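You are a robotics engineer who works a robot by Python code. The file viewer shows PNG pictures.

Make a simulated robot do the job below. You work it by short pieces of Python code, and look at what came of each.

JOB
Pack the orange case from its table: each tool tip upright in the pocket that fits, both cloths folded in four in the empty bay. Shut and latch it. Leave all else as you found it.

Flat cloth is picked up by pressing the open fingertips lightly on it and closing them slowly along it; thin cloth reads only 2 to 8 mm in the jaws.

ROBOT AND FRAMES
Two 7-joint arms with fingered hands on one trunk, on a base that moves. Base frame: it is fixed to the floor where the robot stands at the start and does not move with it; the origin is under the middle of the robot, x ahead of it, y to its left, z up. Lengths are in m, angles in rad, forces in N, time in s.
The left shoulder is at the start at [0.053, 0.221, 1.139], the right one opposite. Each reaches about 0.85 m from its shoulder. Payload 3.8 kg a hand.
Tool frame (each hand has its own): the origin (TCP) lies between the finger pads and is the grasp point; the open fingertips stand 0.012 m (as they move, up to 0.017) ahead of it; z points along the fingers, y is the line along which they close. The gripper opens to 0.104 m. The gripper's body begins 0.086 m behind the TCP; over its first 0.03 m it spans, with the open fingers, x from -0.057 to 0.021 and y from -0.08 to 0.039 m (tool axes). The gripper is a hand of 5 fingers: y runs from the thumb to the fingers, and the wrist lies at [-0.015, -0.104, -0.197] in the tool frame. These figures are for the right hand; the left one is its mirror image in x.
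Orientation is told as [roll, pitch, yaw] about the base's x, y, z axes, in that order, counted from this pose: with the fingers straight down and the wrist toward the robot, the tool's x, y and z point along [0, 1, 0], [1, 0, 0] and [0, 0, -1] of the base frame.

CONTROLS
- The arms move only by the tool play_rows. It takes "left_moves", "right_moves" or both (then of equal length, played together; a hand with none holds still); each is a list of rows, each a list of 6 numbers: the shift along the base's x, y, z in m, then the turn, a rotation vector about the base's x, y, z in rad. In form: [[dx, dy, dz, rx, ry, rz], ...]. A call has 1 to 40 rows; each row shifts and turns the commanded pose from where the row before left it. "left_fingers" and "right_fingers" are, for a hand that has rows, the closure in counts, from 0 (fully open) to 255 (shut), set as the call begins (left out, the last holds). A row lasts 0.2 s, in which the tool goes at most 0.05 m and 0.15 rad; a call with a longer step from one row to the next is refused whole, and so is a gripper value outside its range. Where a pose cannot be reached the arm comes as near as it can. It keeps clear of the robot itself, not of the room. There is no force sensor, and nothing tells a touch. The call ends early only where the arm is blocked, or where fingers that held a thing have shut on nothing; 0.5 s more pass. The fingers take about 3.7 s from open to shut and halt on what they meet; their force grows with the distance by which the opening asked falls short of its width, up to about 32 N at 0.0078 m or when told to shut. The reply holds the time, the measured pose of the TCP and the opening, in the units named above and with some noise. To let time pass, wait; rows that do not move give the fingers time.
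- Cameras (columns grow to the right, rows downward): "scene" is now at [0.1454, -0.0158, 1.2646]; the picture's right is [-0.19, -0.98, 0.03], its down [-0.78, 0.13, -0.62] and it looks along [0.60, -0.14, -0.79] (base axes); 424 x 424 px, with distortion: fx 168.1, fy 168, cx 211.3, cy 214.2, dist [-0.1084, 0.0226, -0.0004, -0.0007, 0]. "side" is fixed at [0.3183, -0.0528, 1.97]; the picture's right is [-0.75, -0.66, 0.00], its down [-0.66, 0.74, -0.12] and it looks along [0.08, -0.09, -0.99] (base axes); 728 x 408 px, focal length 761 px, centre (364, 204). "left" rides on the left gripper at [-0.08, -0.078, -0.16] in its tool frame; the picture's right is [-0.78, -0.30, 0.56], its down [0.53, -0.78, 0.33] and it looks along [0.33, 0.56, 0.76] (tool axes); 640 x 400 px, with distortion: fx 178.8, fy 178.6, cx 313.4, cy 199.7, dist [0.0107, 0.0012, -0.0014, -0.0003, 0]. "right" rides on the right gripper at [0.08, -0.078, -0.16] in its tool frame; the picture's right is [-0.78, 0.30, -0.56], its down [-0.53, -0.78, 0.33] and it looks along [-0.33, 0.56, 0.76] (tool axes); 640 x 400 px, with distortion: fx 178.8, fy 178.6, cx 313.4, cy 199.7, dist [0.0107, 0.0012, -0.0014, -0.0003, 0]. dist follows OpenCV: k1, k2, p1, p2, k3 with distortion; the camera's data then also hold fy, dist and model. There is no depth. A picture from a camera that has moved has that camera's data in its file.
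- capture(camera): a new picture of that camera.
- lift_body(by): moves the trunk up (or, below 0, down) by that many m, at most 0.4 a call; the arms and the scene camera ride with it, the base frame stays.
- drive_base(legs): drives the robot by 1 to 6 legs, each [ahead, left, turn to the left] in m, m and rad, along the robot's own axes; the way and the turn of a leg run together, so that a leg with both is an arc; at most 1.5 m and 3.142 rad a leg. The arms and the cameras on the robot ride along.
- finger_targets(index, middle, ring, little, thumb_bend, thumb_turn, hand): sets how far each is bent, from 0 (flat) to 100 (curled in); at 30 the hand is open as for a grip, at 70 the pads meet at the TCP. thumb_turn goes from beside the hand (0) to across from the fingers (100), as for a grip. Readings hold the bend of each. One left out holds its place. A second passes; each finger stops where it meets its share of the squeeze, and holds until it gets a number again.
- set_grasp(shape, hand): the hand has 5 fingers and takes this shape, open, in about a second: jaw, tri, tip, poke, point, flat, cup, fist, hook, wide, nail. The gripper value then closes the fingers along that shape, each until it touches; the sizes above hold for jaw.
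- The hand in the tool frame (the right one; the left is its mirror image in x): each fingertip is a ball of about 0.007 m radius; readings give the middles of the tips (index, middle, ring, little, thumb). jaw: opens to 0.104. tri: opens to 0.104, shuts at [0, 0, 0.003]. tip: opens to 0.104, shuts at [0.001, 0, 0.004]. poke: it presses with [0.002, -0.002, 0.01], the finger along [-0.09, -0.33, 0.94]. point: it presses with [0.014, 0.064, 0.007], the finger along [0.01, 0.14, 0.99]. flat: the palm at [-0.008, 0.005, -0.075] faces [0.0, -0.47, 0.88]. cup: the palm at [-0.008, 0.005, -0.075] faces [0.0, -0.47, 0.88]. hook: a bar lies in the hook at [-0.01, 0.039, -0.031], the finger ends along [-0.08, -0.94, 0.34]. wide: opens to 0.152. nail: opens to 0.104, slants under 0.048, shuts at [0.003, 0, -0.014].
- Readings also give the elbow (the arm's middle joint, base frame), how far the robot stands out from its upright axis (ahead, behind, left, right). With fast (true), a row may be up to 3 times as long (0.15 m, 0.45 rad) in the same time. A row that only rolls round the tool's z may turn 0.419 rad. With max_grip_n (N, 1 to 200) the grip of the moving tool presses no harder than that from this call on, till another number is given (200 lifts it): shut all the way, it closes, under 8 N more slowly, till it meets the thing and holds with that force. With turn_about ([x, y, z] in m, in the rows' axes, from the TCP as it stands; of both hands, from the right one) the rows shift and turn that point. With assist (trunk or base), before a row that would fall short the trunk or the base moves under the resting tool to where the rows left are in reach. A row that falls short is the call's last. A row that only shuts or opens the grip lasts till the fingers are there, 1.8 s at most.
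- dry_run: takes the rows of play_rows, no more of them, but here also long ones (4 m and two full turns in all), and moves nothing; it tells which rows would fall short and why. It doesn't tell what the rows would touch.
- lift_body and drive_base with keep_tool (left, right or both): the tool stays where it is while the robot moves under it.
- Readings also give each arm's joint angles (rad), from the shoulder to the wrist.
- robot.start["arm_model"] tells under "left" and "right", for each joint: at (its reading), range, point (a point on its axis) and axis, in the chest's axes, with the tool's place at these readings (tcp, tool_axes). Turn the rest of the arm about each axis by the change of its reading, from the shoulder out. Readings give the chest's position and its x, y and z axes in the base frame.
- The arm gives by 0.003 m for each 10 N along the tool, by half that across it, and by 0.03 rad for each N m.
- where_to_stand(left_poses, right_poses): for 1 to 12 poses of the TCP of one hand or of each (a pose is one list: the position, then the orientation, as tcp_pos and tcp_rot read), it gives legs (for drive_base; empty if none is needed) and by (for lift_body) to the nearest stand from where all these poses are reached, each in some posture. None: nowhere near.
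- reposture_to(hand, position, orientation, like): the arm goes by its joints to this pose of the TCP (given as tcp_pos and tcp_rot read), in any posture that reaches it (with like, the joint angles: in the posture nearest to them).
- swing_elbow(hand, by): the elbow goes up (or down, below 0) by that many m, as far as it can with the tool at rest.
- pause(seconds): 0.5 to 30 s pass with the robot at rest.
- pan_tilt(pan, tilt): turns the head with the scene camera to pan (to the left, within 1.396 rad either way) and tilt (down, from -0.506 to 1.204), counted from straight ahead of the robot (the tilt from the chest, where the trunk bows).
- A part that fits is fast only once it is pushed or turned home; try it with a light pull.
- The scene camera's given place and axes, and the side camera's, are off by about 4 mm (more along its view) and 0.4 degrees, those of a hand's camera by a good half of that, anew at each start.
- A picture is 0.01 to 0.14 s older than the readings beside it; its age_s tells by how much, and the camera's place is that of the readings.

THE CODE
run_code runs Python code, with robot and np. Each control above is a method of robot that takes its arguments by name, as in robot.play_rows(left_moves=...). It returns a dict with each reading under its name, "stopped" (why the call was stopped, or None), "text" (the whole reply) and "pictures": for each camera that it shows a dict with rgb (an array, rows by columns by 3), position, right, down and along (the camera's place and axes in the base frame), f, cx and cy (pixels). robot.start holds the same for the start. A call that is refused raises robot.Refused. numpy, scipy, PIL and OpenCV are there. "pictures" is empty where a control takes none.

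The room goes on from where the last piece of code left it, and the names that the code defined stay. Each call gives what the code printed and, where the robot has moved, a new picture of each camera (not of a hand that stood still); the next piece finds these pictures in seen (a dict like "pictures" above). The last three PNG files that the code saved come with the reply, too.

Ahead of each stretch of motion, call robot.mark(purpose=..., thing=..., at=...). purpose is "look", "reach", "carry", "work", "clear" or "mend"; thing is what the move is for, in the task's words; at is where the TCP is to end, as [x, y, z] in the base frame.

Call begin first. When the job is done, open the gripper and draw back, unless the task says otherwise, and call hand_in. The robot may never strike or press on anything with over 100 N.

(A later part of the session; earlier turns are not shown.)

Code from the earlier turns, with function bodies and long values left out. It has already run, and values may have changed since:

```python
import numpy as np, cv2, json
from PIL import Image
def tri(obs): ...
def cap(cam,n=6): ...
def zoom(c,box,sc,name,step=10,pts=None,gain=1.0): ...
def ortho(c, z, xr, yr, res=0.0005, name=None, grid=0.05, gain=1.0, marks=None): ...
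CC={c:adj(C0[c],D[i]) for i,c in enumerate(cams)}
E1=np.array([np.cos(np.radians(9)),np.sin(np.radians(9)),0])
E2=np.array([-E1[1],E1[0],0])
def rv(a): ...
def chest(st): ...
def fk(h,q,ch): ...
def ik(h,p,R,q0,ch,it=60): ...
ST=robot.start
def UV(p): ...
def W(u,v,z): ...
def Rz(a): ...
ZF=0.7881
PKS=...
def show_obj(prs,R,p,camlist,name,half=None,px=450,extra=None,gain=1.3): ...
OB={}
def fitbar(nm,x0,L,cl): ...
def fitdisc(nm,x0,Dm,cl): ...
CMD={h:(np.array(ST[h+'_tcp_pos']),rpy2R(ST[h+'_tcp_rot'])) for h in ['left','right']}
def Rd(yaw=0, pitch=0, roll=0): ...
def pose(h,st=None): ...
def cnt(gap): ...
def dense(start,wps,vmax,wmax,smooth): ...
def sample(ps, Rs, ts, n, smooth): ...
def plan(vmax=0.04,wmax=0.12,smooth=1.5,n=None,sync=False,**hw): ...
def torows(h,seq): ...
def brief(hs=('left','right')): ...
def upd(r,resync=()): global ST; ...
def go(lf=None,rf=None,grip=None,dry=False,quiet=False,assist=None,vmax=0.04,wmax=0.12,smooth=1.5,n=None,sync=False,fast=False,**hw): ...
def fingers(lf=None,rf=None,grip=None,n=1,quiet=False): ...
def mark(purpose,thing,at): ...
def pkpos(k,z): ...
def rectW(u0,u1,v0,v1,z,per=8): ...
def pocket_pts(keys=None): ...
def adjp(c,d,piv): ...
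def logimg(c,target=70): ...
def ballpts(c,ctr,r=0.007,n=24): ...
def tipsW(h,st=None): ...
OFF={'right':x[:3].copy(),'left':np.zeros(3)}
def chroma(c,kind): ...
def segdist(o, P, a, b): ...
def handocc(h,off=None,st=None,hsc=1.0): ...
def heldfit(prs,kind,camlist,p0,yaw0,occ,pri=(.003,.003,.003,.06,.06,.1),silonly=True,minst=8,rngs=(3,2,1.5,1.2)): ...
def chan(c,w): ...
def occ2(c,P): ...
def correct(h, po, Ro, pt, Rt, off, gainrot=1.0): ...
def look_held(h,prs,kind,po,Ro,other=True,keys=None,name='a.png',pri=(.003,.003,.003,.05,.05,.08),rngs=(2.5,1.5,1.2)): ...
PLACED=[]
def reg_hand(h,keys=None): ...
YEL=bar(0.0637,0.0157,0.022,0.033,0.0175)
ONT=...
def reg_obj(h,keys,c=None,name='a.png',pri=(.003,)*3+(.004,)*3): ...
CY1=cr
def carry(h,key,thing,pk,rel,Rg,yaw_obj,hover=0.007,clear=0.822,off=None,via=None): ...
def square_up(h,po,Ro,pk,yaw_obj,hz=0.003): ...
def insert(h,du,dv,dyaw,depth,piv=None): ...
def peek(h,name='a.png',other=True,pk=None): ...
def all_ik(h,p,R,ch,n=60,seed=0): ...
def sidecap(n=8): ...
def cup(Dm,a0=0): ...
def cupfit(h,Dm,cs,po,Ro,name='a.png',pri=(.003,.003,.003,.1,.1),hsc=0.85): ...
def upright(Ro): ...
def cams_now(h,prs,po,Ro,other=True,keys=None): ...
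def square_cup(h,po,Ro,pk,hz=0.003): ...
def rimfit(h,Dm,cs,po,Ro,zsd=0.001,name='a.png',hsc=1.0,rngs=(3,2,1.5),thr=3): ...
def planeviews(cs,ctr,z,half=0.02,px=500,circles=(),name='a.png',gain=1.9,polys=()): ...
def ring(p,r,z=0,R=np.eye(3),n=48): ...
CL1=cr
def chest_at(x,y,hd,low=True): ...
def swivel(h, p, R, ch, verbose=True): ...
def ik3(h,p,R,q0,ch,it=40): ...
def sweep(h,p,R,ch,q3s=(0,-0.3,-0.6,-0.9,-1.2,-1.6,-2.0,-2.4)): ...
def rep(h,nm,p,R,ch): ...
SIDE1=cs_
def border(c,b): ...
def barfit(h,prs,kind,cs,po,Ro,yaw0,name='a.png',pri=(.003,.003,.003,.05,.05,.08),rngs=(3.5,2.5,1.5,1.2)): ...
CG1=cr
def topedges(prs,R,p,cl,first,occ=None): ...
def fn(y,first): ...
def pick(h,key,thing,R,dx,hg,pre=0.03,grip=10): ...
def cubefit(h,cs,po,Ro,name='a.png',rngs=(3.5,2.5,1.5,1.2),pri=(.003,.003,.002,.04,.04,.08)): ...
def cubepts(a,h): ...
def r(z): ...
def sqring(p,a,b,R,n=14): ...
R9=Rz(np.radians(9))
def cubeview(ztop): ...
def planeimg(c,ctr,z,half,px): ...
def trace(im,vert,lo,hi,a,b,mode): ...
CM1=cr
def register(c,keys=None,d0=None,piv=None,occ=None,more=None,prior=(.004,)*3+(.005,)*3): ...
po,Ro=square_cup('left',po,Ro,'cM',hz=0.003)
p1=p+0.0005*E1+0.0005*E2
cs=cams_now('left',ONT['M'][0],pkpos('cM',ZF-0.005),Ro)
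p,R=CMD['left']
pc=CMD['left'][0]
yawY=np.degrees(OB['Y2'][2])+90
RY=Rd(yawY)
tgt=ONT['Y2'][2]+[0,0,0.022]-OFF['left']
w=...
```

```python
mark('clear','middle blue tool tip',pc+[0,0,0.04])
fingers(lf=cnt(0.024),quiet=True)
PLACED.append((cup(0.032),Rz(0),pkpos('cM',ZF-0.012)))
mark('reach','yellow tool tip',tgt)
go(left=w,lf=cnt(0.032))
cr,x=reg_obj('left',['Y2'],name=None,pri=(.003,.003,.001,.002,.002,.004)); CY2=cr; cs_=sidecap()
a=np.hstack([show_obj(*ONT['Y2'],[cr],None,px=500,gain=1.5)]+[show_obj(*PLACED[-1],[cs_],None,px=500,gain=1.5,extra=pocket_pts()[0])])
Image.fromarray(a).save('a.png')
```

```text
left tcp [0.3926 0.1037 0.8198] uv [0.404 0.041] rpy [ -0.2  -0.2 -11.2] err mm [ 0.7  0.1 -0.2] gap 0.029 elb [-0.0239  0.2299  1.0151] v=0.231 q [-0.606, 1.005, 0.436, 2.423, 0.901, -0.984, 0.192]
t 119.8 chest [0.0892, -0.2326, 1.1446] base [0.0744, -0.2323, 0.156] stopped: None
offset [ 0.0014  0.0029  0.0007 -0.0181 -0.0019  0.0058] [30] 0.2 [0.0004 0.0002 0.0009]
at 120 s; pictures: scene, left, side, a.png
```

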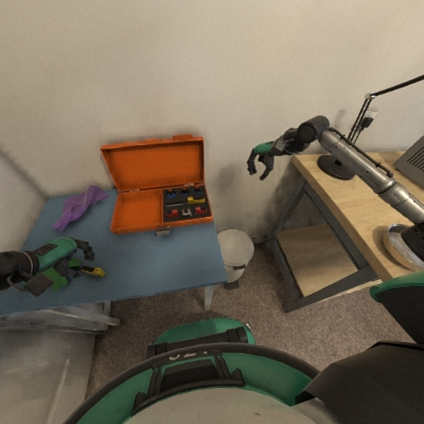

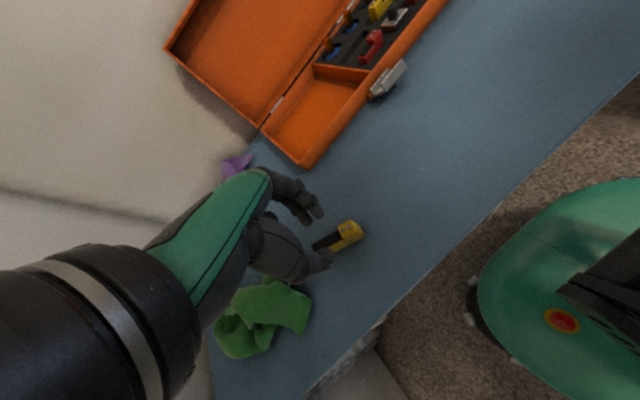

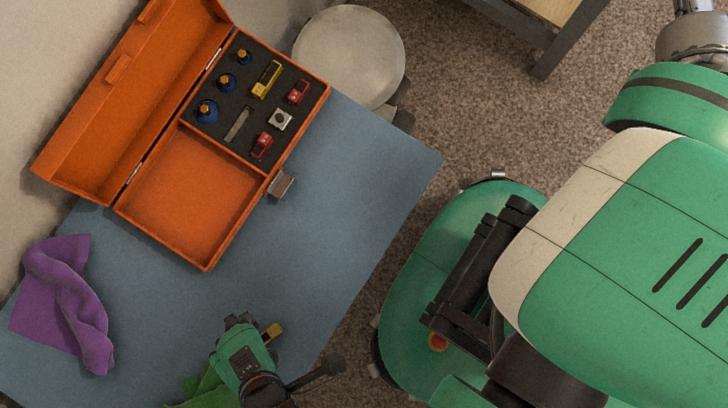

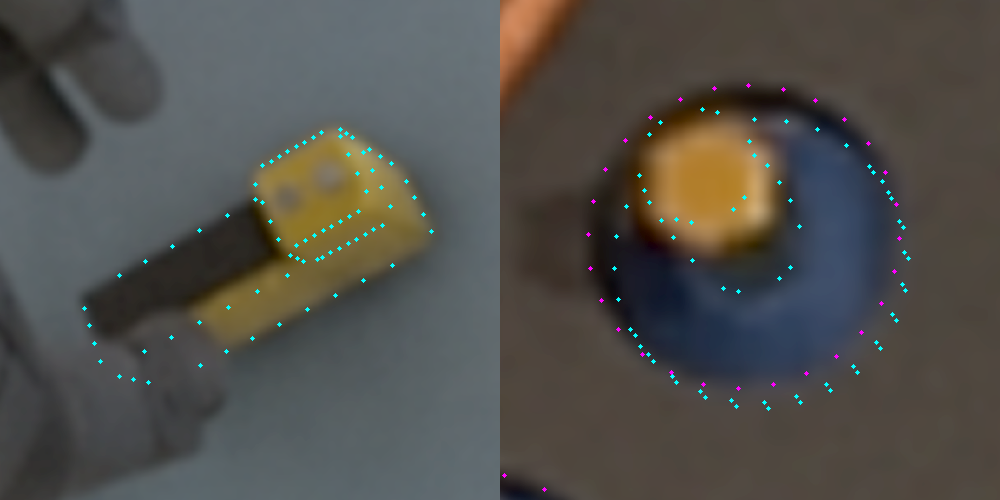

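```python
OFF['left']=np.array([0.0014,0.0027,0.0003])
rel,Rg=pick('left','Y2','yellow tool tip',RY,-0.005,0.018,pre=0.029,grip=8)
assert ST['left_finger_gap']>0.006
OFF['left']=np.array([0.0015,0.0003,0.0012])
po,Ro=carry('left','Y2','yellow tool tip','LL',rel+0.0015*Rg[:,1],Rg,np.radians(-81),hover=0.007,clear=0.828)
cs=cams_now('left',YEL,po,Ro); po,Ro=barfit('left',YEL,'yellow',cs,po,Ro,np.radians(-81)); print(PKS['LL'])
```

```text
left gap 0.0099 bend [65.0, 66.0, 98.0, 100.0, 66.0, 100.0] tips [[-0.0091, 0.0126, 0.0045], [0.0083, 0.0135, 0.0042], [0.0251, -0.0083, -0.0604], [0.0362, -0.0078, -0.0666], [-0.0003, -0.0137, 0.0032]] err [-0.1 -0.5  0.2] t 122.3 None
left tcp [ 0.6507 -0.1238  0.8157] uv [ 0.6233 -0.2241] rpy [0.  0.  8.9] err mm [ 0.3 -0.8  0.1] gap 0.0103 elb [0.2899 0.068  0.934 ] v=0.022 q [0.867, 0.23, -0.838, 1.564, 0.208, -1.443, 0.817]
t 125.9 chest [0.0894, -0.2328, 1.1448] base [0.0743, -0.2323, 0.156] stopped: None
left offset [ 0.002   0.0004  0.0005 -0.0171 -0.0088  0.0003] [99, 8] 0.23
right offset [ 0.001   0.0037 -0.0011 -0.0143  0.0035  0.0016] [111, 17] 0.1
[ 0.623  -0.2184] 0.7957 [ 0.3  0.4 -1.3] [24, 27] 0.19 [0.0004 0.0003 0.0007 0.0122 0.0107 0.0109]
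[ 0.6232 -0.2181] 0.7954 [ 0.8  0.2 -1.4] [23, 25] 0.2 [0.0004 0.0003 0.0009 0.0155 0.0103 0.0127]
(0.6232, -0.2176, 0.018, 0.066)
at 126 s; pictures: scene, left, side, a.png
```

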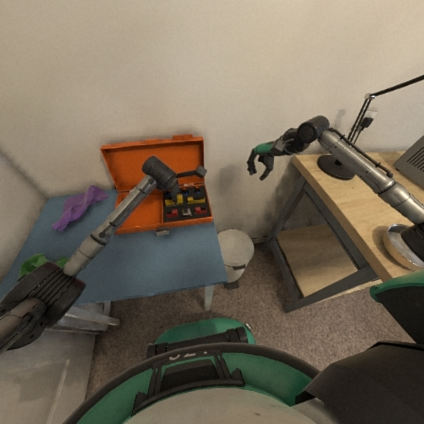

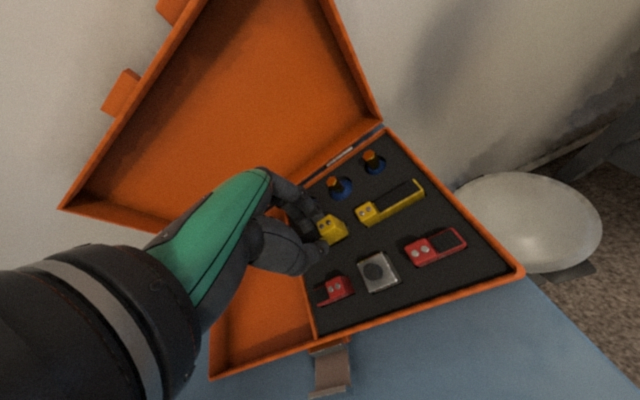

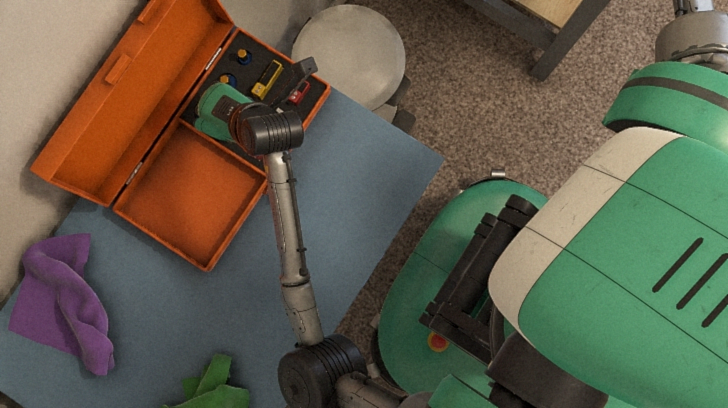

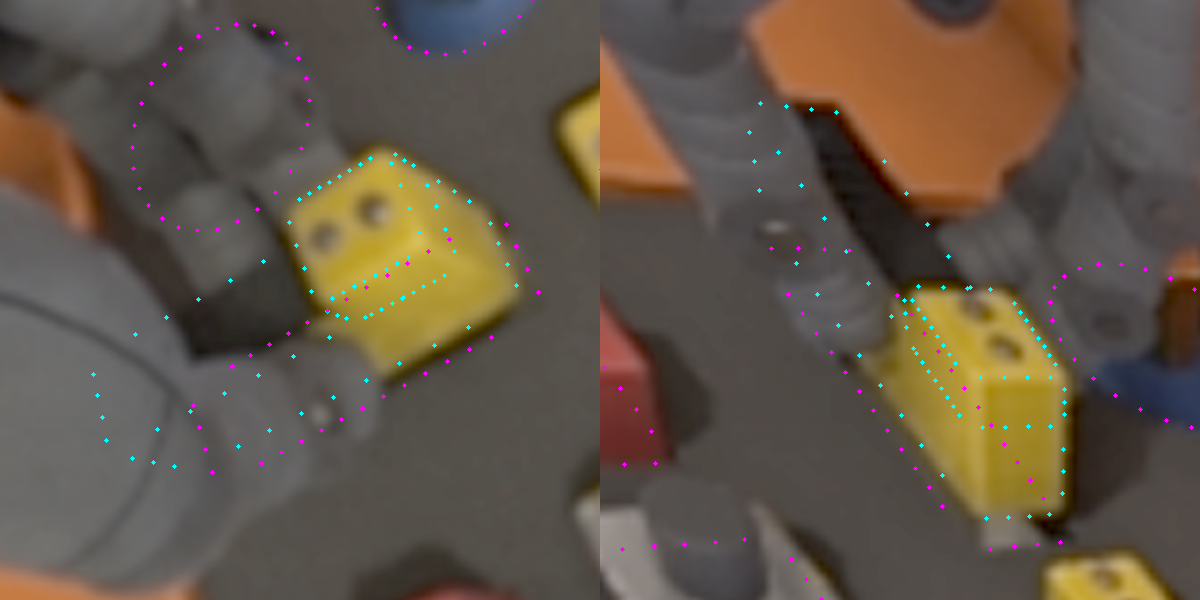

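```python
po,Ro=square_up('left',po,Ro,'LL',np.radians(-81),hz=0.003)
cs=cams_now('left',YEL,po,Ro); po,Ro=barfit('left',YEL,'yellow',cs,po,Ro,np.radians(-81),rngs=(2,1.5,1.2),name=None); print(PKS['LL'])
pc=pkpos('LL',ZF); planeviews(cs,pc-0.008*E2,ZF,half=0.036,px=720,circles=[(sqring(pc,.018,.066,R9,20),(255,0,255)),(sqring(pc+[0,0,0.003],.016,.064,R9,20),(0,255,255))]);
```

```text
corr mm [ 0.   0.9 -4.4] [-0.5 -0.3  1.4]
left tcp [ 0.6507 -0.1226  0.8104] uv [ 0.6235 -0.2229] rpy [-0.6 -0.5 10.2] err mm [ 0.2 -0.5 -0.8] gap 0.0103 elb [0.2869 0.0677 0.9311] v=0.022 q [0.852, 0.232, -0.836, 1.566, 0.188, -1.431, 0.841]
t 126.7 chest [0.0893, -0.2328, 1.1447] base [0.0743, -0.2323, 0.156] stopped: None
left offset [ 0.0021  0.0002  0.0006 -0.0157 -0.007   0.0002] [93, 7] 0.2
right offset [ 0.0009  0.0037 -0.0011 -0.0144  0.0029  0.0016] [100, 17] 0.1
[ 0.6229 -0.2175] 0.791 [-0.1 -0.5  0.4] [23, 26] 0.11 [0.0004 0.0003 0.0006 0.0121 0.0093 0.0118]
[ 0.6229 -0.2172] 0.7915 [ 0.6 -0.8  0.3] [23, 26] 0.18 [0.0004 0.0003 0.0008 0.0133 0.0094 0.0123]
(0.6232, -0.2176, 0.018, 0.066)
cam dir uv [-0.71 -0.7 ] tan 0.58
cam dir uv [-0.45 -0.9 ] tan 0.99
at 127 s; pictures: scene, left, side, a.png
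```

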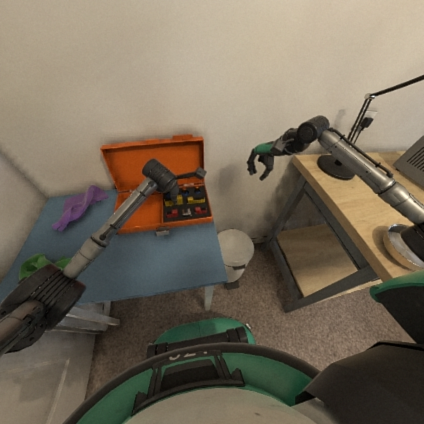

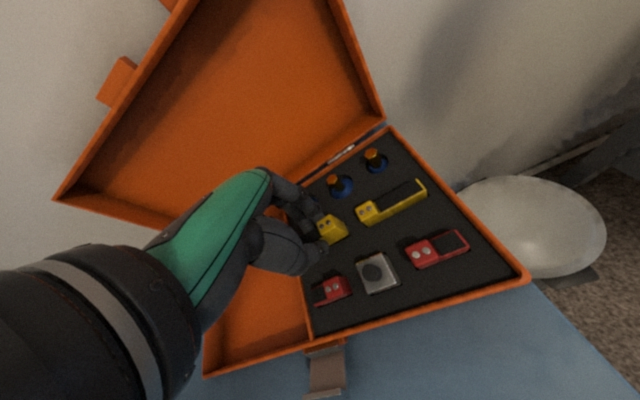

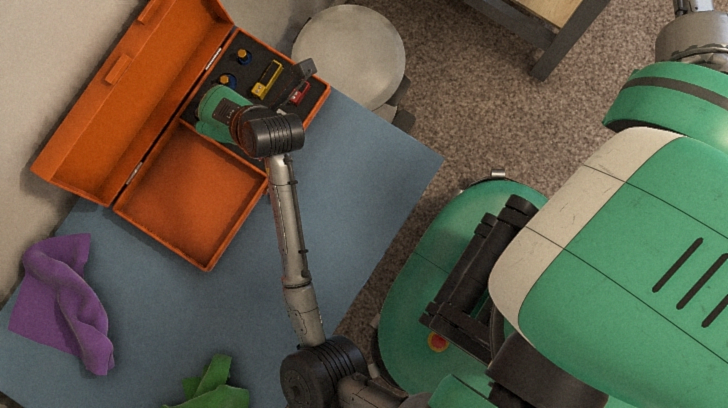

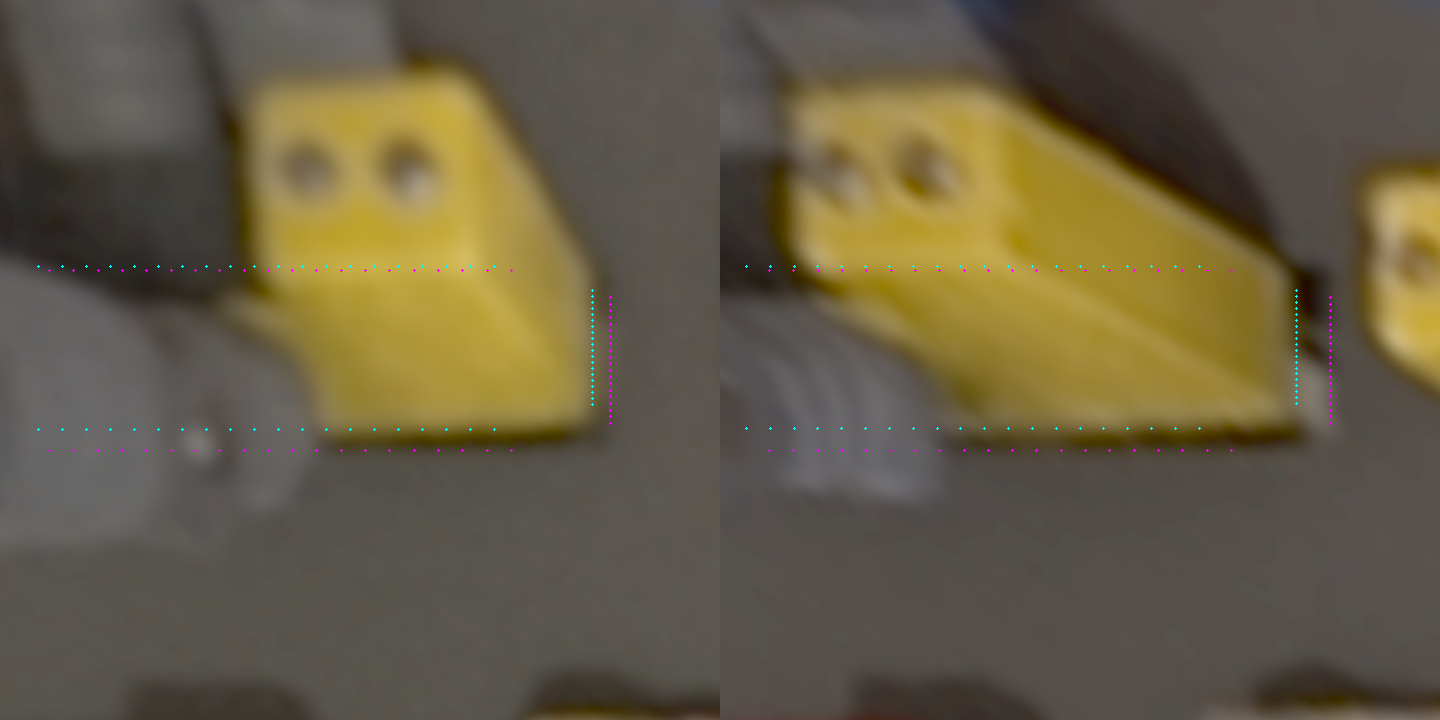

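```python
p,R=CMD['left']; p1=p+0.0003*E1; R=Rz(np.radians(-0.5))@R; e0=(pose('left')[0]-p)[2]
go(left=[(p1,R,0.002),(p1-[0,0,0.0065],R,0.003)],smooth=0.5)
if (pose('left')[0]-CMD['left'][0])[2]-e0<0.0009: go(left=[(p1-[0,0,0.0105],R,0.004)],smooth=0.4)
peek('left')
```

```text
left tcp [ 0.6513 -0.1224  0.804 ] uv [ 0.6241 -0.2228] rpy [-0.5 -0.4  9.7] err mm [ 0.5 -0.4 -0.7] gap 0.0103 elb [0.2859 0.0678 0.93  ] v=0.022 q [0.846, 0.232, -0.84, 1.553, 0.188, -1.414, 0.836]
t 127.7 chest [0.0895, -0.2328, 1.1447] base [0.0743, -0.2323, 0.156] stopped: None
left tcp [ 0.6508 -0.1227  0.8004] uv [ 0.6236 -0.223 ] rpy [-0.6 -0.4  9.7] err mm [ 0.  -0.7 -0.3] gap 0.0103 elb [0.2838 0.0678 0.929 ] v=0.023 q [0.841, 0.234, -0.841, 1.552, 0.185, -1.403, 0.838]
t 128.5 chest [0.0894, -0.2328, 1.1448] base [0.0743, -0.2323, 0.156] stopped: None
at 128 s; pictures: scene, left, side, a.png
```

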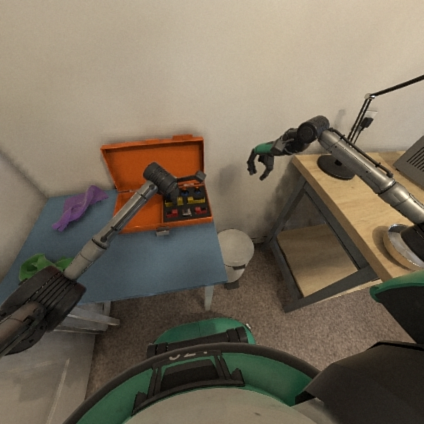

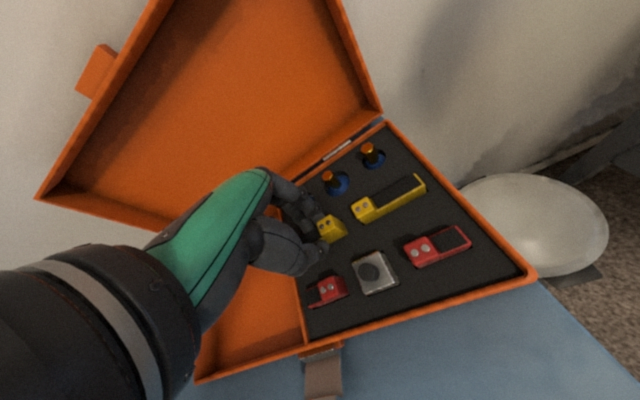

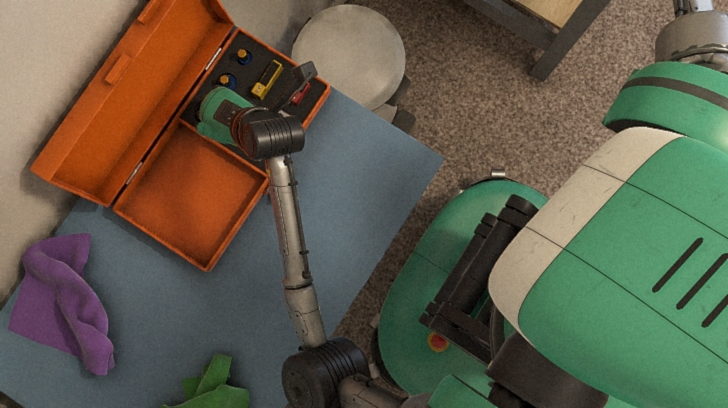

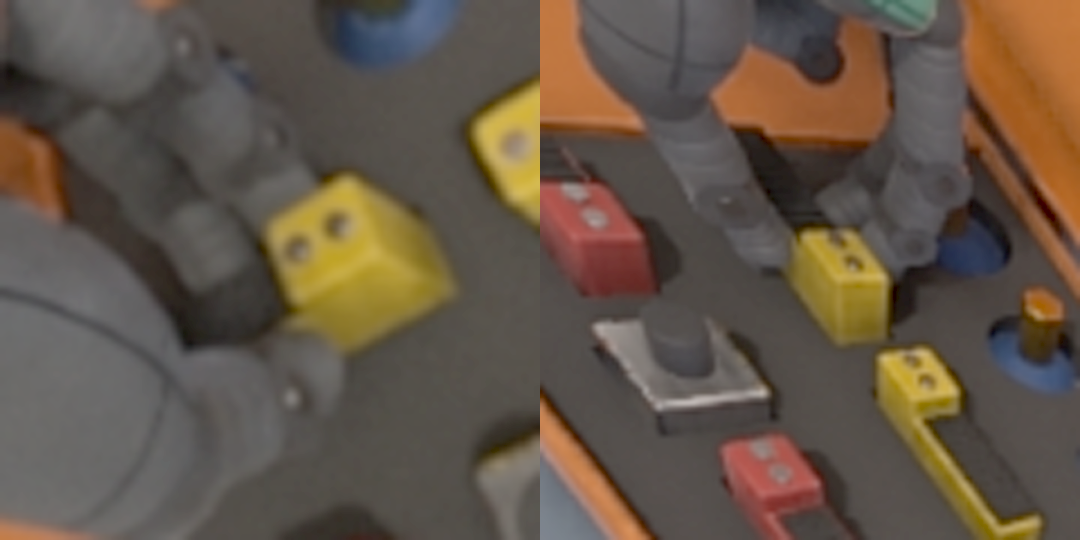

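```python
a=zoom(CM1,(270,260,470,400),4.5,'a.png',gain=1.8); b=zoom(CY2,(200,265,340,375),6,'a.png',gain=1.9)[:630]
Image.fromarray(np.hstack([a,b])).save('a.png')
zoom(CL1,(0,0,300,180),5,'b.png',gain=1.5)
a=zoom(CG1,(330,65,535,325),4,'c.png',gain=1.7); b=zoom(CM1,(295,70,415,215),7.2,'c.png',gain=1.8)[:1040]
Image.fromarray(np.hstack([a,b])).save('c.png')
```

```text
at 128 s; pictures: a.png, b.png, c.png
```

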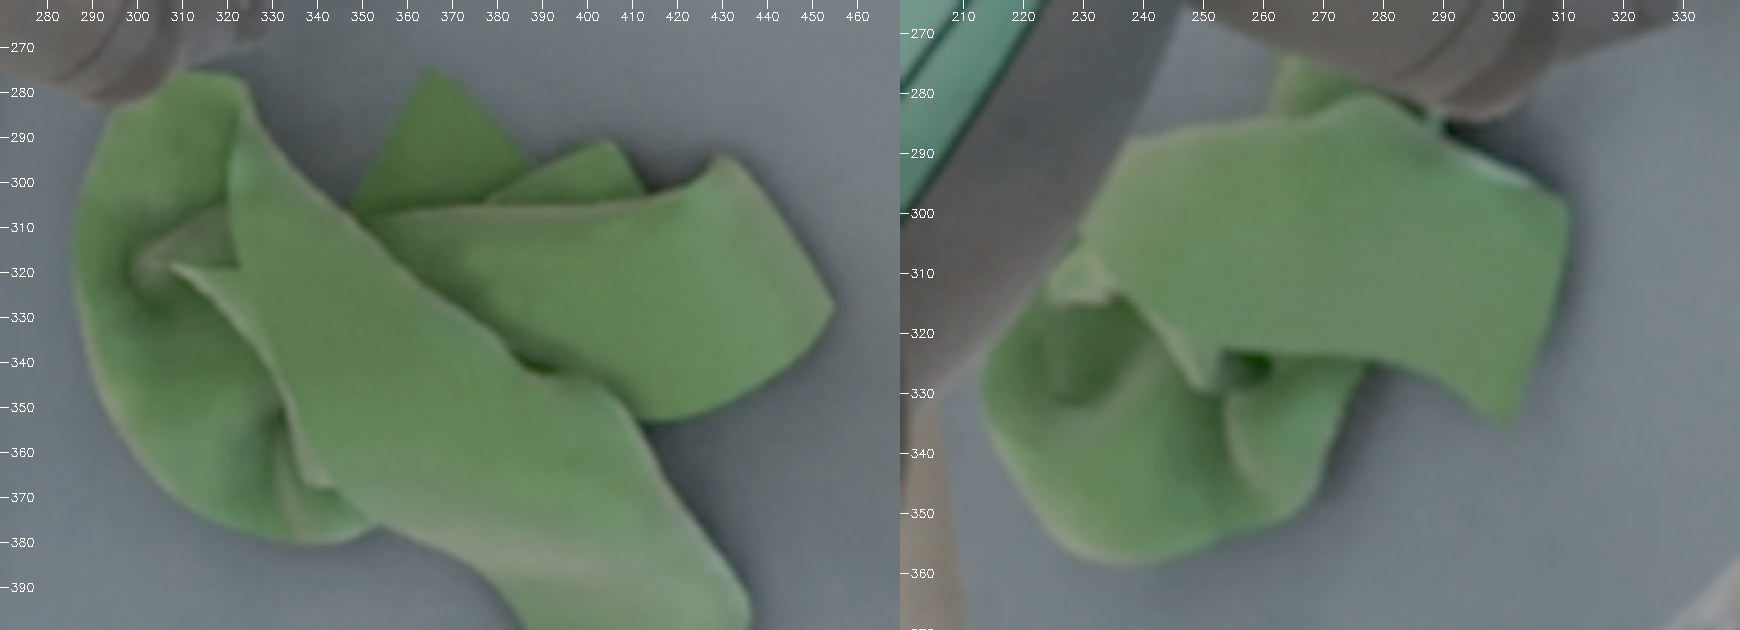

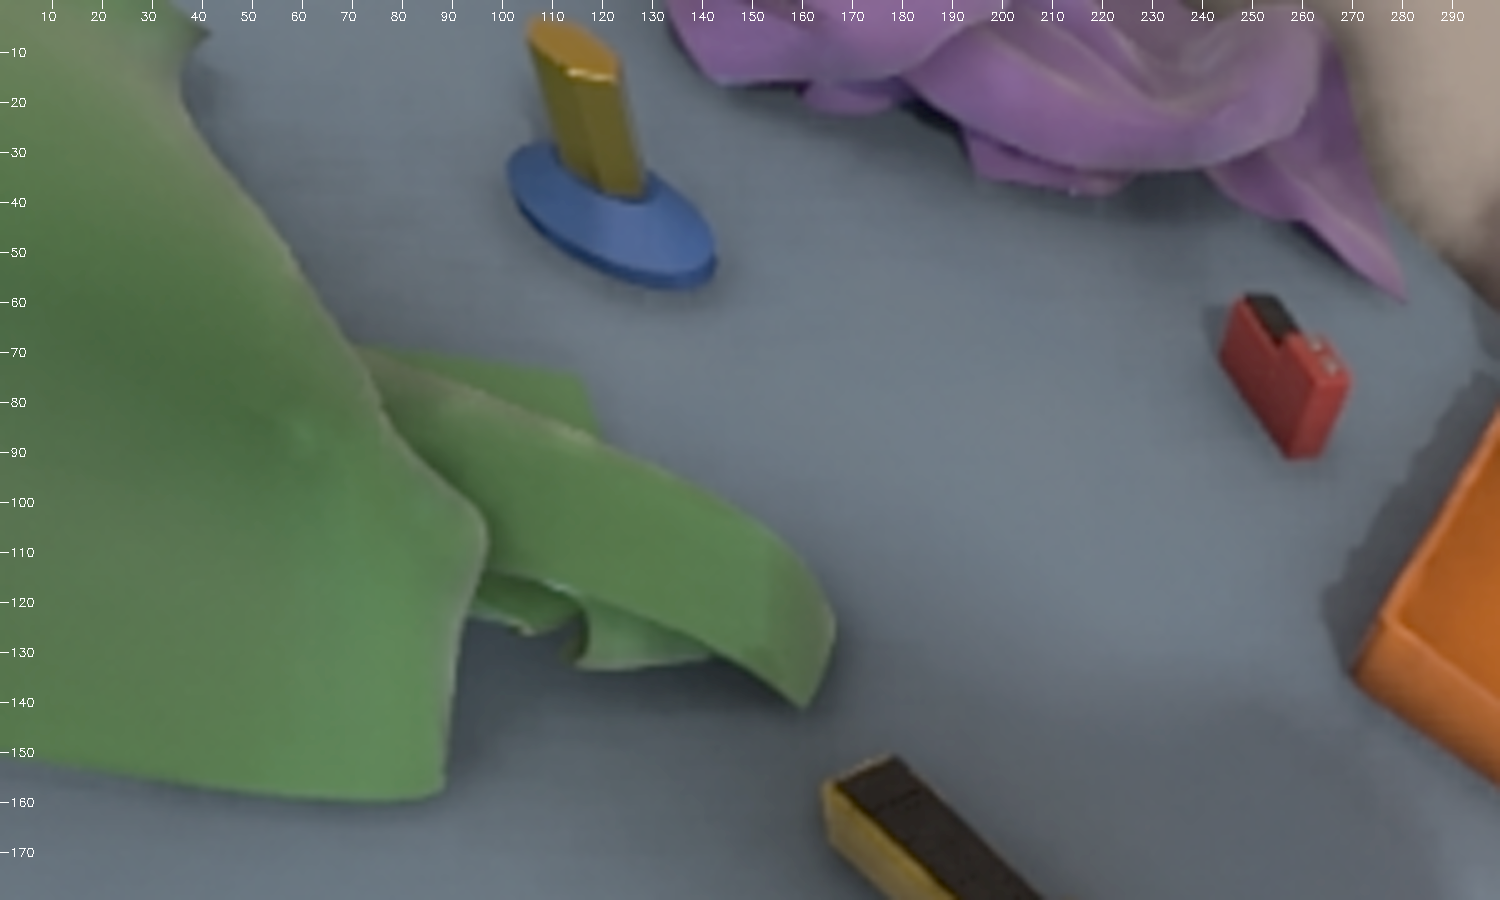

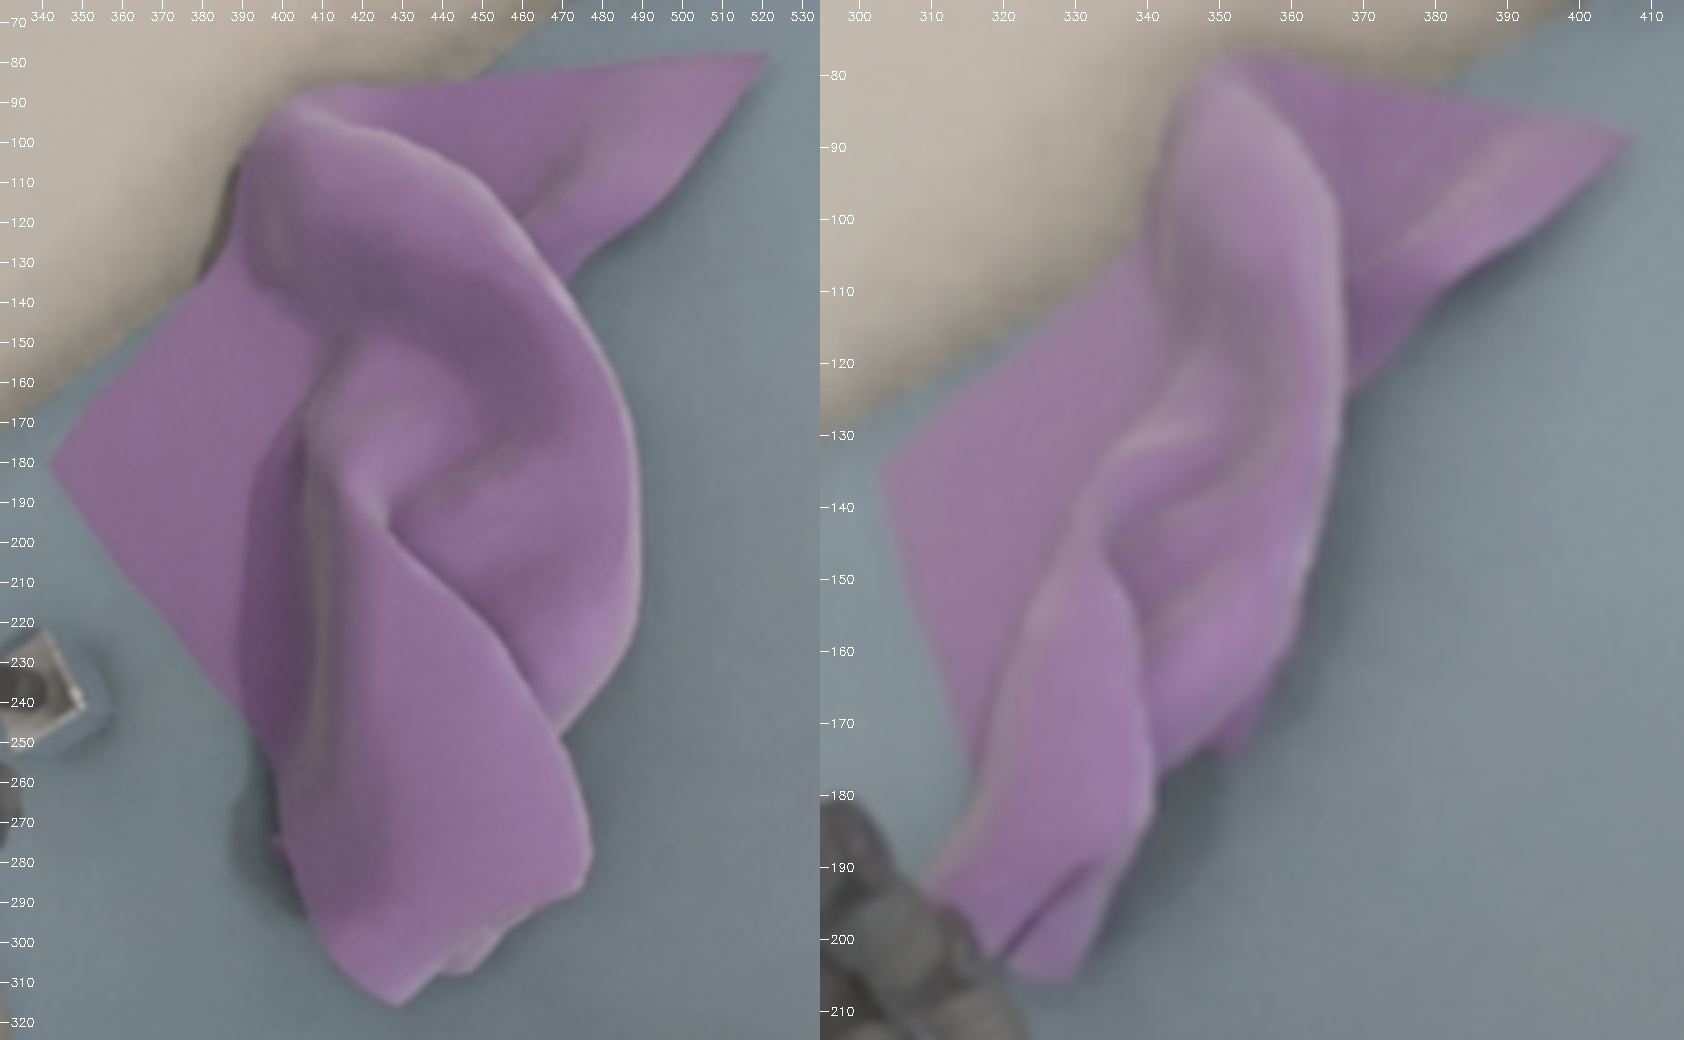

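```python
def T3(*o):
    p,e=tri([(c,np.array(uv,float)) for c,uv in o]); print(UV(p),p[2].round(3),[float(np.abs(x).max()) for x in e]); return p
print('C');  gC=T3((CM1,(455,327)),(CL1,(160,141)),(SIDE1,(231.3,356.3)))
print('C2'); gC2=T3((CM1,(429,293)),(CL1,(166,124)),(SIDE1,(214,353.5)))
print('B2'); gB2=T3((CY2,(311,299)),(CL1,(88,158)),(CY1,(155,30)),(SIDE1,(248,389)))
print('B');  gB=T3((CY2,(300,336)),(CC['scene'],(117.3,279)))
print('A');  gA=T3((CM1,(365,274)),(CL1,(116,74.5)),(SIDE1,(181.7,378)))
print('ridge'); T3((CY2,(277,280)),(CL1,(96,104)),(SIDE1,(222,383.5)),(CM1,(402,344)))
print('pR'); pR=T3((CG1,(522,77.5)),(CM1,(408,88.5)),(CL1,(281,60)),(SIDE1,(90,233)))
print('pFL'); pFL=T3((CG1,(341,180)),(CM1,(302.5,134.5)),(SIDE1,(7.5,329)))
def chestUV(u,v,th,low=False): b=W(u,v,0); return chest_at(b[0],b[1],9+th,low)
def RT(yaw,pitch=0,roll=0): return Rd(9+yaw,pitch,roll)
for b in [(-0.06,-0.21,20)]:
    ch=chestUV(*b); print(b)
    for nm,p,R in [('B',W(.375,.165,.775),RT(20)),('hi',W(.36,.05,1.08),RT(0)),('far',W(.52,.05,.84),RT(0)),('near',W(.345,.05,.78),RT(0))]: rep('left',nm,p,R,ch)
    for nm,p,R in [('C',W(.43,.10,.775),RT(80)),('C',W(.43,.10,.775),RT(45)),('hi',W(.36,-.19,1.08),RT(20)),('far',W(.52,-.19,.84),RT(20)),('near',W(.345,-.19,.78),RT(20)),('f2a',W(.40,-.19,.775),RT(90)),('f2b',W(.40,.05,.78),RT(90)),('bay',W(.62,-.04,.79),RT(90))]: rep('right',nm,p,R,ch)
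Image.fromarray(np.hstack([ortho(c,0.775,(0.31,0.48),(0.14,0.37),0.0004,grid=0.02,gain=1.7) for c in (CM1,CY2,CL1)])).save('a.png')
```

```text
C
[0.4308 0.0915] 0.77 [1.4, 0.9, 0.6]
C2
[0.4568 0.1031] 0.762 [0.8, 0.6, 0.8]
B2
[0.3833 0.1203] 0.764 [0.5, 0.6, 1.1, 0.5]
B
[0.3628 0.1578] 0.766 [0.6, 0.2]
A
[0.4781 0.1624] 0.764 [0.3, 0.3, 0.2]
ridge
[0.4198 0.1306] 0.795 [0.6, 0.2, 1.4, 2.0]
pR
[0.7305 0.0534] 0.761 [2.7, 1.0, 0.6, 1.2]
pFL
[0.7524 0.2486] 0.762 [1.0, 0.8, 0.7]
(-0.06, -0.21, 20)
   l B    0.0 u-0.02 v0.04 z0.85 | -0.3 u-0.04 v0.15 z0.88 | -0.6 u-0.05 v0.22 z0.93 | -0.9 u-0.04 v0.26 z0.98 | -1.2 u-0.02 v0.28 z1.02 | -1.6 u-0.01 v0.29 z1.07 | -2.0 u0.01 v0.29 z1.12 | -2.4 u0.05 v0.28 z1.17
   l hi   -0.6 u0.09 v0.23 z1.05 | -0.9 u0.06 v0.27 z1.11 | -1.2 u0.04 v0.28 z1.16 | -1.6 u0.01 v0.28 z1.22 | -2.0 u-0.01 v0.26 z1.28 | -2.4 u-0.03 v0.22 z1.35
   l far  0.0 u0.12 v-0.01 z0.93 | -0.3 u0.11 v0.06 z0.92 | -0.6 u0.11 v0.12 z0.94 | -0.9 u0.11 v0.17 z0.98 | -1.2 u0.11 v0.20 z1.03 | -1.6 u0.13 v0.21 z1.09 | -2.0 u0.14 v0.20 z1.15 | -2.4 u0.16 v0.17 z1.21
   l near -0.3 u-0.06 v0.07 z0.85 | -0.6 u-0.06 v0.19 z0.90 | -0.9 u-0.04 v0.24 z0.96 | -1.2 u-0.02 v0.27 z1.00 | -1.6 u0.01 v0.28 z1.06 | -2.0 u0.03 v0.28 z1.11 | -2.4 u0.07 v0.26 z1.18
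   r C    -0.3 u0.20 v-0.24 z0.93 | -0.6 u0.23 v-0.27 z0.94 | -0.9 u0.27 v-0.30 z0.96 | -1.2 u0.30 v-0.31 z0.99 | -1.6 u0.33 v-0.31 z1.05 | -2.0 u0.34 v-0.29 z1.10 | -2.4 u0.32 v-0.26 z1.16
   r C    -0.6 u0.19 v-0.26 z0.92 | -0.9 u0.25 v-0.29 z0.94 | -1.2 u0.29 v-0.30 z0.97 | -1.6 u0.32 v-0.30 z1.04 | -2.0 u0.33 v-0.28 z1.11 | -2.4 u0.31 v-0.24 z1.17
   r hi   
   r far  0.0 u0.16 v-0.33 z0.87 | -0.3 u0.21 v-0.44 z0.89 | -0.6 u0.26 v-0.51 z0.94 | -0.9 u0.28 v-0.53 z1.00 | -1.2 u0.30 v-0.54 z1.04 | -1.6 u0.32 v-0.54 z1.09 | -2.0 u0.33 v-0.53 z1.15 | -2.4 u0.33 v-0.50 z1.21
   r near 
   r f2a  0.0 u0.13 v-0.41 z0.85 | -0.3 u0.18 v-0.51 z0.90 | -0.6 u0.22 v-0.56 z0.95 | -0.9 u0.25 v-0.58 z1.00 | -1.2 u0.27 v-0.58 z1.03 | -1.6 u0.29 v-0.58 z1.08 | -2.0 u0.30 v-0.57 z1.12 | -2.4 u0.32 v-0.54 z1.17
   r f2b  -0.3 u0.17 v-0.27 z0.90 | -0.6 u0.23 v-0.32 z0.91 | -0.9 u0.27 v-0.35 z0.94 | -1.2 u0.31 v-0.37 z0.98 | -1.6 u0.34 v-0.37 z1.05 | -2.0 u0.35 v-0.35 z1.12 | -2.4 u0.34 v-0.30 z1.18
   r bay
at 128 s; pictures: a.png
```

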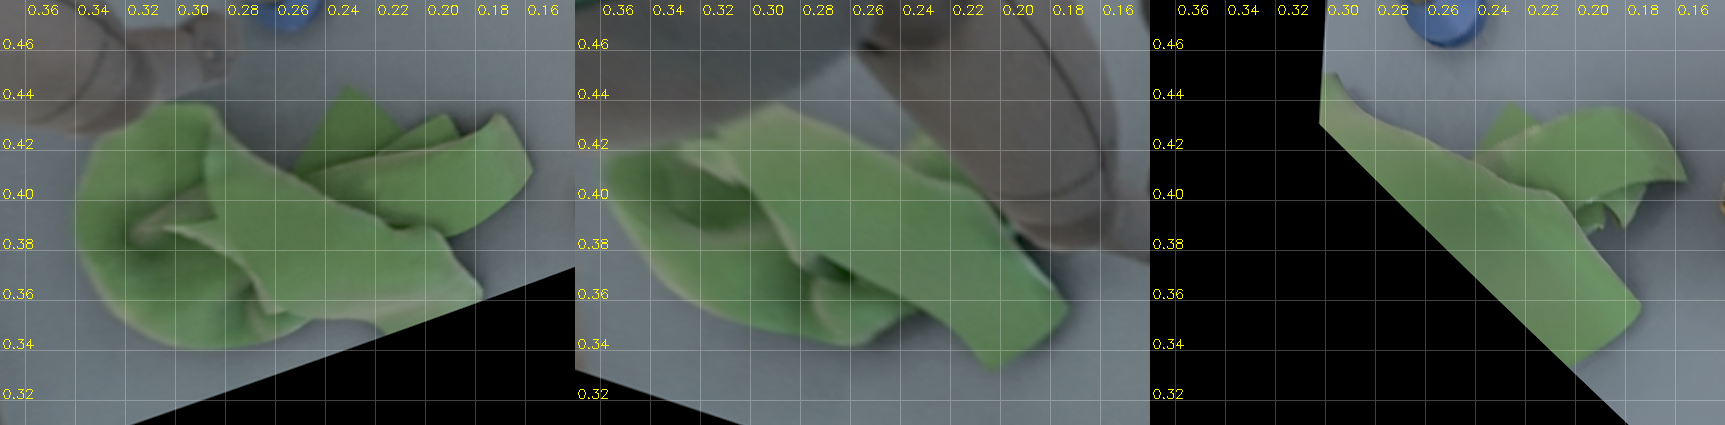

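```python
import inspect
print(brief())
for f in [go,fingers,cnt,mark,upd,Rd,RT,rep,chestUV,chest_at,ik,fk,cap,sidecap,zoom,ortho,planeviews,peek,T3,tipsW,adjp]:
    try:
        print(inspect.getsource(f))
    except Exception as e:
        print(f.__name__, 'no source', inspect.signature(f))
print(ST.keys())
```

```text
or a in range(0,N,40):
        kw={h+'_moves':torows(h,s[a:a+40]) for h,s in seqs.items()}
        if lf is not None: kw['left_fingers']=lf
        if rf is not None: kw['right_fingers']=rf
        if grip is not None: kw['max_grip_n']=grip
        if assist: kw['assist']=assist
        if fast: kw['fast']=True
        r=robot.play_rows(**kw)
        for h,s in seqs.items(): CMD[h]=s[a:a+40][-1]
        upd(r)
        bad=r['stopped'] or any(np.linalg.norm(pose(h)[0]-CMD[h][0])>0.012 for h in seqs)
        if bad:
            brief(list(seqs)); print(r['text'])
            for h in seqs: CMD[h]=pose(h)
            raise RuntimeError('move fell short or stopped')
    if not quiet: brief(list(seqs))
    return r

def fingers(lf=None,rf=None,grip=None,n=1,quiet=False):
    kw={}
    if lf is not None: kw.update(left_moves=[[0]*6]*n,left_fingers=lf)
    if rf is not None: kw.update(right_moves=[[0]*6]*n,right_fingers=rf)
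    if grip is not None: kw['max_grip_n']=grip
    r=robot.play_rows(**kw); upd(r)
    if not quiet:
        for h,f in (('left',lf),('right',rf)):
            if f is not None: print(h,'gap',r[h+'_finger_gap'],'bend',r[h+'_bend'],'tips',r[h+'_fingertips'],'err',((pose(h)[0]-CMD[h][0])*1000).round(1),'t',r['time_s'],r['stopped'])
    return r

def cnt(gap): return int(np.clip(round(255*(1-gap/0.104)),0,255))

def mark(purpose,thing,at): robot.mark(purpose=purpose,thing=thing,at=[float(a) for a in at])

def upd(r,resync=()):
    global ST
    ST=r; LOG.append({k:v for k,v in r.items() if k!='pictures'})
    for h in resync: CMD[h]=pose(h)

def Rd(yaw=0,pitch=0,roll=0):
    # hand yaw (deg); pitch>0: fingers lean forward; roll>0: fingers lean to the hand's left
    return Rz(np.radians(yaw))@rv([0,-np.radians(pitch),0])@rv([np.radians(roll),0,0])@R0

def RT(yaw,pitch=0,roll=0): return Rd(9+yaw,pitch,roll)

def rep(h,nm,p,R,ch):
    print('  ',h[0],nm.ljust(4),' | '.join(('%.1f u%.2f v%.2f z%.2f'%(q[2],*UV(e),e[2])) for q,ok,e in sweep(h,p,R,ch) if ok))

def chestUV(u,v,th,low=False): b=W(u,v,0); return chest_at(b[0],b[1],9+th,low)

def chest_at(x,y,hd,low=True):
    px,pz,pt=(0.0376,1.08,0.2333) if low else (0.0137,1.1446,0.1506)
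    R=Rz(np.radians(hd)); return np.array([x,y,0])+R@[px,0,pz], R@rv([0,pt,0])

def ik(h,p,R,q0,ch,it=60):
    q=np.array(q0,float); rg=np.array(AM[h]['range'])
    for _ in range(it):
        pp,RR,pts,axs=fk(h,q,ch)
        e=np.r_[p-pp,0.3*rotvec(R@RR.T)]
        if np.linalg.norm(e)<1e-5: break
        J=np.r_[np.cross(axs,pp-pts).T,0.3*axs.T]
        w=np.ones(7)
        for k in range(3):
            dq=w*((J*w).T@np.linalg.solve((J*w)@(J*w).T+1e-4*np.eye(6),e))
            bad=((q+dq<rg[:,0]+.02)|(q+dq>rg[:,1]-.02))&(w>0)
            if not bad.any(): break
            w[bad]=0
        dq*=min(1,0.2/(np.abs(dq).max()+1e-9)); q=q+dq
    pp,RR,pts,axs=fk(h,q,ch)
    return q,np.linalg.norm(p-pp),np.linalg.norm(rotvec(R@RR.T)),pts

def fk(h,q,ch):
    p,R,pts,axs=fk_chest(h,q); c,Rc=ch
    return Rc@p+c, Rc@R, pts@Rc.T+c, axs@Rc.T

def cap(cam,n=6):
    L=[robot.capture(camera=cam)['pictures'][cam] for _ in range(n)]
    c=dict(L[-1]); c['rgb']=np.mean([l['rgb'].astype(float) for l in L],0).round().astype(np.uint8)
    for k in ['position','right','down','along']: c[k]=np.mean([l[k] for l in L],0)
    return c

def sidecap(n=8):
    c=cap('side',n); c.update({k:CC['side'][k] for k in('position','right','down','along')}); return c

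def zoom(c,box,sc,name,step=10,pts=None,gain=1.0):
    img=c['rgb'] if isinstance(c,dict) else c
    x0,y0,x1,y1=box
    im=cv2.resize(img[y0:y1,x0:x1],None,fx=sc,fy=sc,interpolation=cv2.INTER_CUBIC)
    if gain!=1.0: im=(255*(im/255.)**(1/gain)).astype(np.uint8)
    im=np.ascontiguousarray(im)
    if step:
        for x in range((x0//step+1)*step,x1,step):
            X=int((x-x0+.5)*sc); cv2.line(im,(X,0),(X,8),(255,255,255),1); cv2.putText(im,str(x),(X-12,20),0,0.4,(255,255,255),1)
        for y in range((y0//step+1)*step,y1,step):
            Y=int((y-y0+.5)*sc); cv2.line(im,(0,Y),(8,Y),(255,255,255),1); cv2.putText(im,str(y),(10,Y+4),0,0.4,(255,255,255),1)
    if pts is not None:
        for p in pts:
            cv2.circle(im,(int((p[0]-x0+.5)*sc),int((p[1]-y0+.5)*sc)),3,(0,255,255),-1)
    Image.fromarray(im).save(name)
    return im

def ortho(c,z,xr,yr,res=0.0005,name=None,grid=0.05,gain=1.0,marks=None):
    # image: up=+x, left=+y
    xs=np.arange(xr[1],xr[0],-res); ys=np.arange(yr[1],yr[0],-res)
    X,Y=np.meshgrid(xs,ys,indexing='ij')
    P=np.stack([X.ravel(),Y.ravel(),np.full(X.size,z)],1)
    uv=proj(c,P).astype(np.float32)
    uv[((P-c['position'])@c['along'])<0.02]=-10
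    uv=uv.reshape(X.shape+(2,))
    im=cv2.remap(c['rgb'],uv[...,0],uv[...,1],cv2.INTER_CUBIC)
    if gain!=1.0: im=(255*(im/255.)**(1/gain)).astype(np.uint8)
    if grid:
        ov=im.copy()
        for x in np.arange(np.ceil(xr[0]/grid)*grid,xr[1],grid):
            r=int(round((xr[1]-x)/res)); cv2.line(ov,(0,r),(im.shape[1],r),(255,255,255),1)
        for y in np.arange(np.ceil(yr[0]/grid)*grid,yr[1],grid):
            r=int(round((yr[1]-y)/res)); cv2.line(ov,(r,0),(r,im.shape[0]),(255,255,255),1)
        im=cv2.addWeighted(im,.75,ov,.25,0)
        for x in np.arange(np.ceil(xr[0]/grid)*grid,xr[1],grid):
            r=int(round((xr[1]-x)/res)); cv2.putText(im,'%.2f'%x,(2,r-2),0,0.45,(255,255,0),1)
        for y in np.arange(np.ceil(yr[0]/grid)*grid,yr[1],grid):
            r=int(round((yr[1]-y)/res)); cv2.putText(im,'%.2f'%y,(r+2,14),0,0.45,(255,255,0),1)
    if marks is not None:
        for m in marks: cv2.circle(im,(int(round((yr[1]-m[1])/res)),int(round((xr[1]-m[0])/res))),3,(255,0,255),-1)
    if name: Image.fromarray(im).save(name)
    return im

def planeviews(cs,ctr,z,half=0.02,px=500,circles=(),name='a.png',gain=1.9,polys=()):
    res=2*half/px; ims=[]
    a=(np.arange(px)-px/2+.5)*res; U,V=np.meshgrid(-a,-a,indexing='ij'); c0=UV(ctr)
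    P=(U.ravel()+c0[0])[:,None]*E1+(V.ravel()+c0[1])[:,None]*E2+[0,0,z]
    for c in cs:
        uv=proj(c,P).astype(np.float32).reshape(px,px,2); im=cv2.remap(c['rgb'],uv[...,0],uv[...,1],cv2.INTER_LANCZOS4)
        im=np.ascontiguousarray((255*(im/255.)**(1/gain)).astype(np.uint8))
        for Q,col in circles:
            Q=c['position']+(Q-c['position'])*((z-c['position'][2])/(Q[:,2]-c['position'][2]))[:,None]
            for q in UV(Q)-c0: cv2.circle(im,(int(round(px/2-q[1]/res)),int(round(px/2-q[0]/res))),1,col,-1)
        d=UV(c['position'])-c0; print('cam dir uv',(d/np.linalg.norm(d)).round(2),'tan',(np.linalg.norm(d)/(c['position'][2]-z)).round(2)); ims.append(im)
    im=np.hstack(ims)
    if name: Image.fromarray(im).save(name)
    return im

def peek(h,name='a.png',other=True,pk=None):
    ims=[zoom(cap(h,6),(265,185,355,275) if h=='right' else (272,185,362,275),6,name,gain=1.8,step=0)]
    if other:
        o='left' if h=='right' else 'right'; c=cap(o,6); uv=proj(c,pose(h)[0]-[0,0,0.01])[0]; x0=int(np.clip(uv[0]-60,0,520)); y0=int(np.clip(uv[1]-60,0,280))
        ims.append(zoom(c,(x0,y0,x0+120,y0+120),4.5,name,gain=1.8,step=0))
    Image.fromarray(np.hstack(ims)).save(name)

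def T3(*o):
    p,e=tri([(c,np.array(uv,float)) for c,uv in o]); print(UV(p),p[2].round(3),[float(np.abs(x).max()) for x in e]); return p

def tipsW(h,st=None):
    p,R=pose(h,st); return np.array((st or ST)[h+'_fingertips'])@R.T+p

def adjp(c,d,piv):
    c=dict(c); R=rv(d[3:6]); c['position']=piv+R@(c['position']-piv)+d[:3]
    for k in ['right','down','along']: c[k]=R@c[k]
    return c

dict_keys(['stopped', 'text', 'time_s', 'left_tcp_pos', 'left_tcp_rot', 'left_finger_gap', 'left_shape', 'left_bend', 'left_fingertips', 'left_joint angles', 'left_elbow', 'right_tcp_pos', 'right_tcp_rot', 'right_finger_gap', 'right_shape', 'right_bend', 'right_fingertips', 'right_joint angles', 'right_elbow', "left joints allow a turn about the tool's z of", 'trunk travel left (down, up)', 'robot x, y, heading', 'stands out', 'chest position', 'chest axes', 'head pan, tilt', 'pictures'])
at 128 s; pictures: none, as the robot has not moved
```

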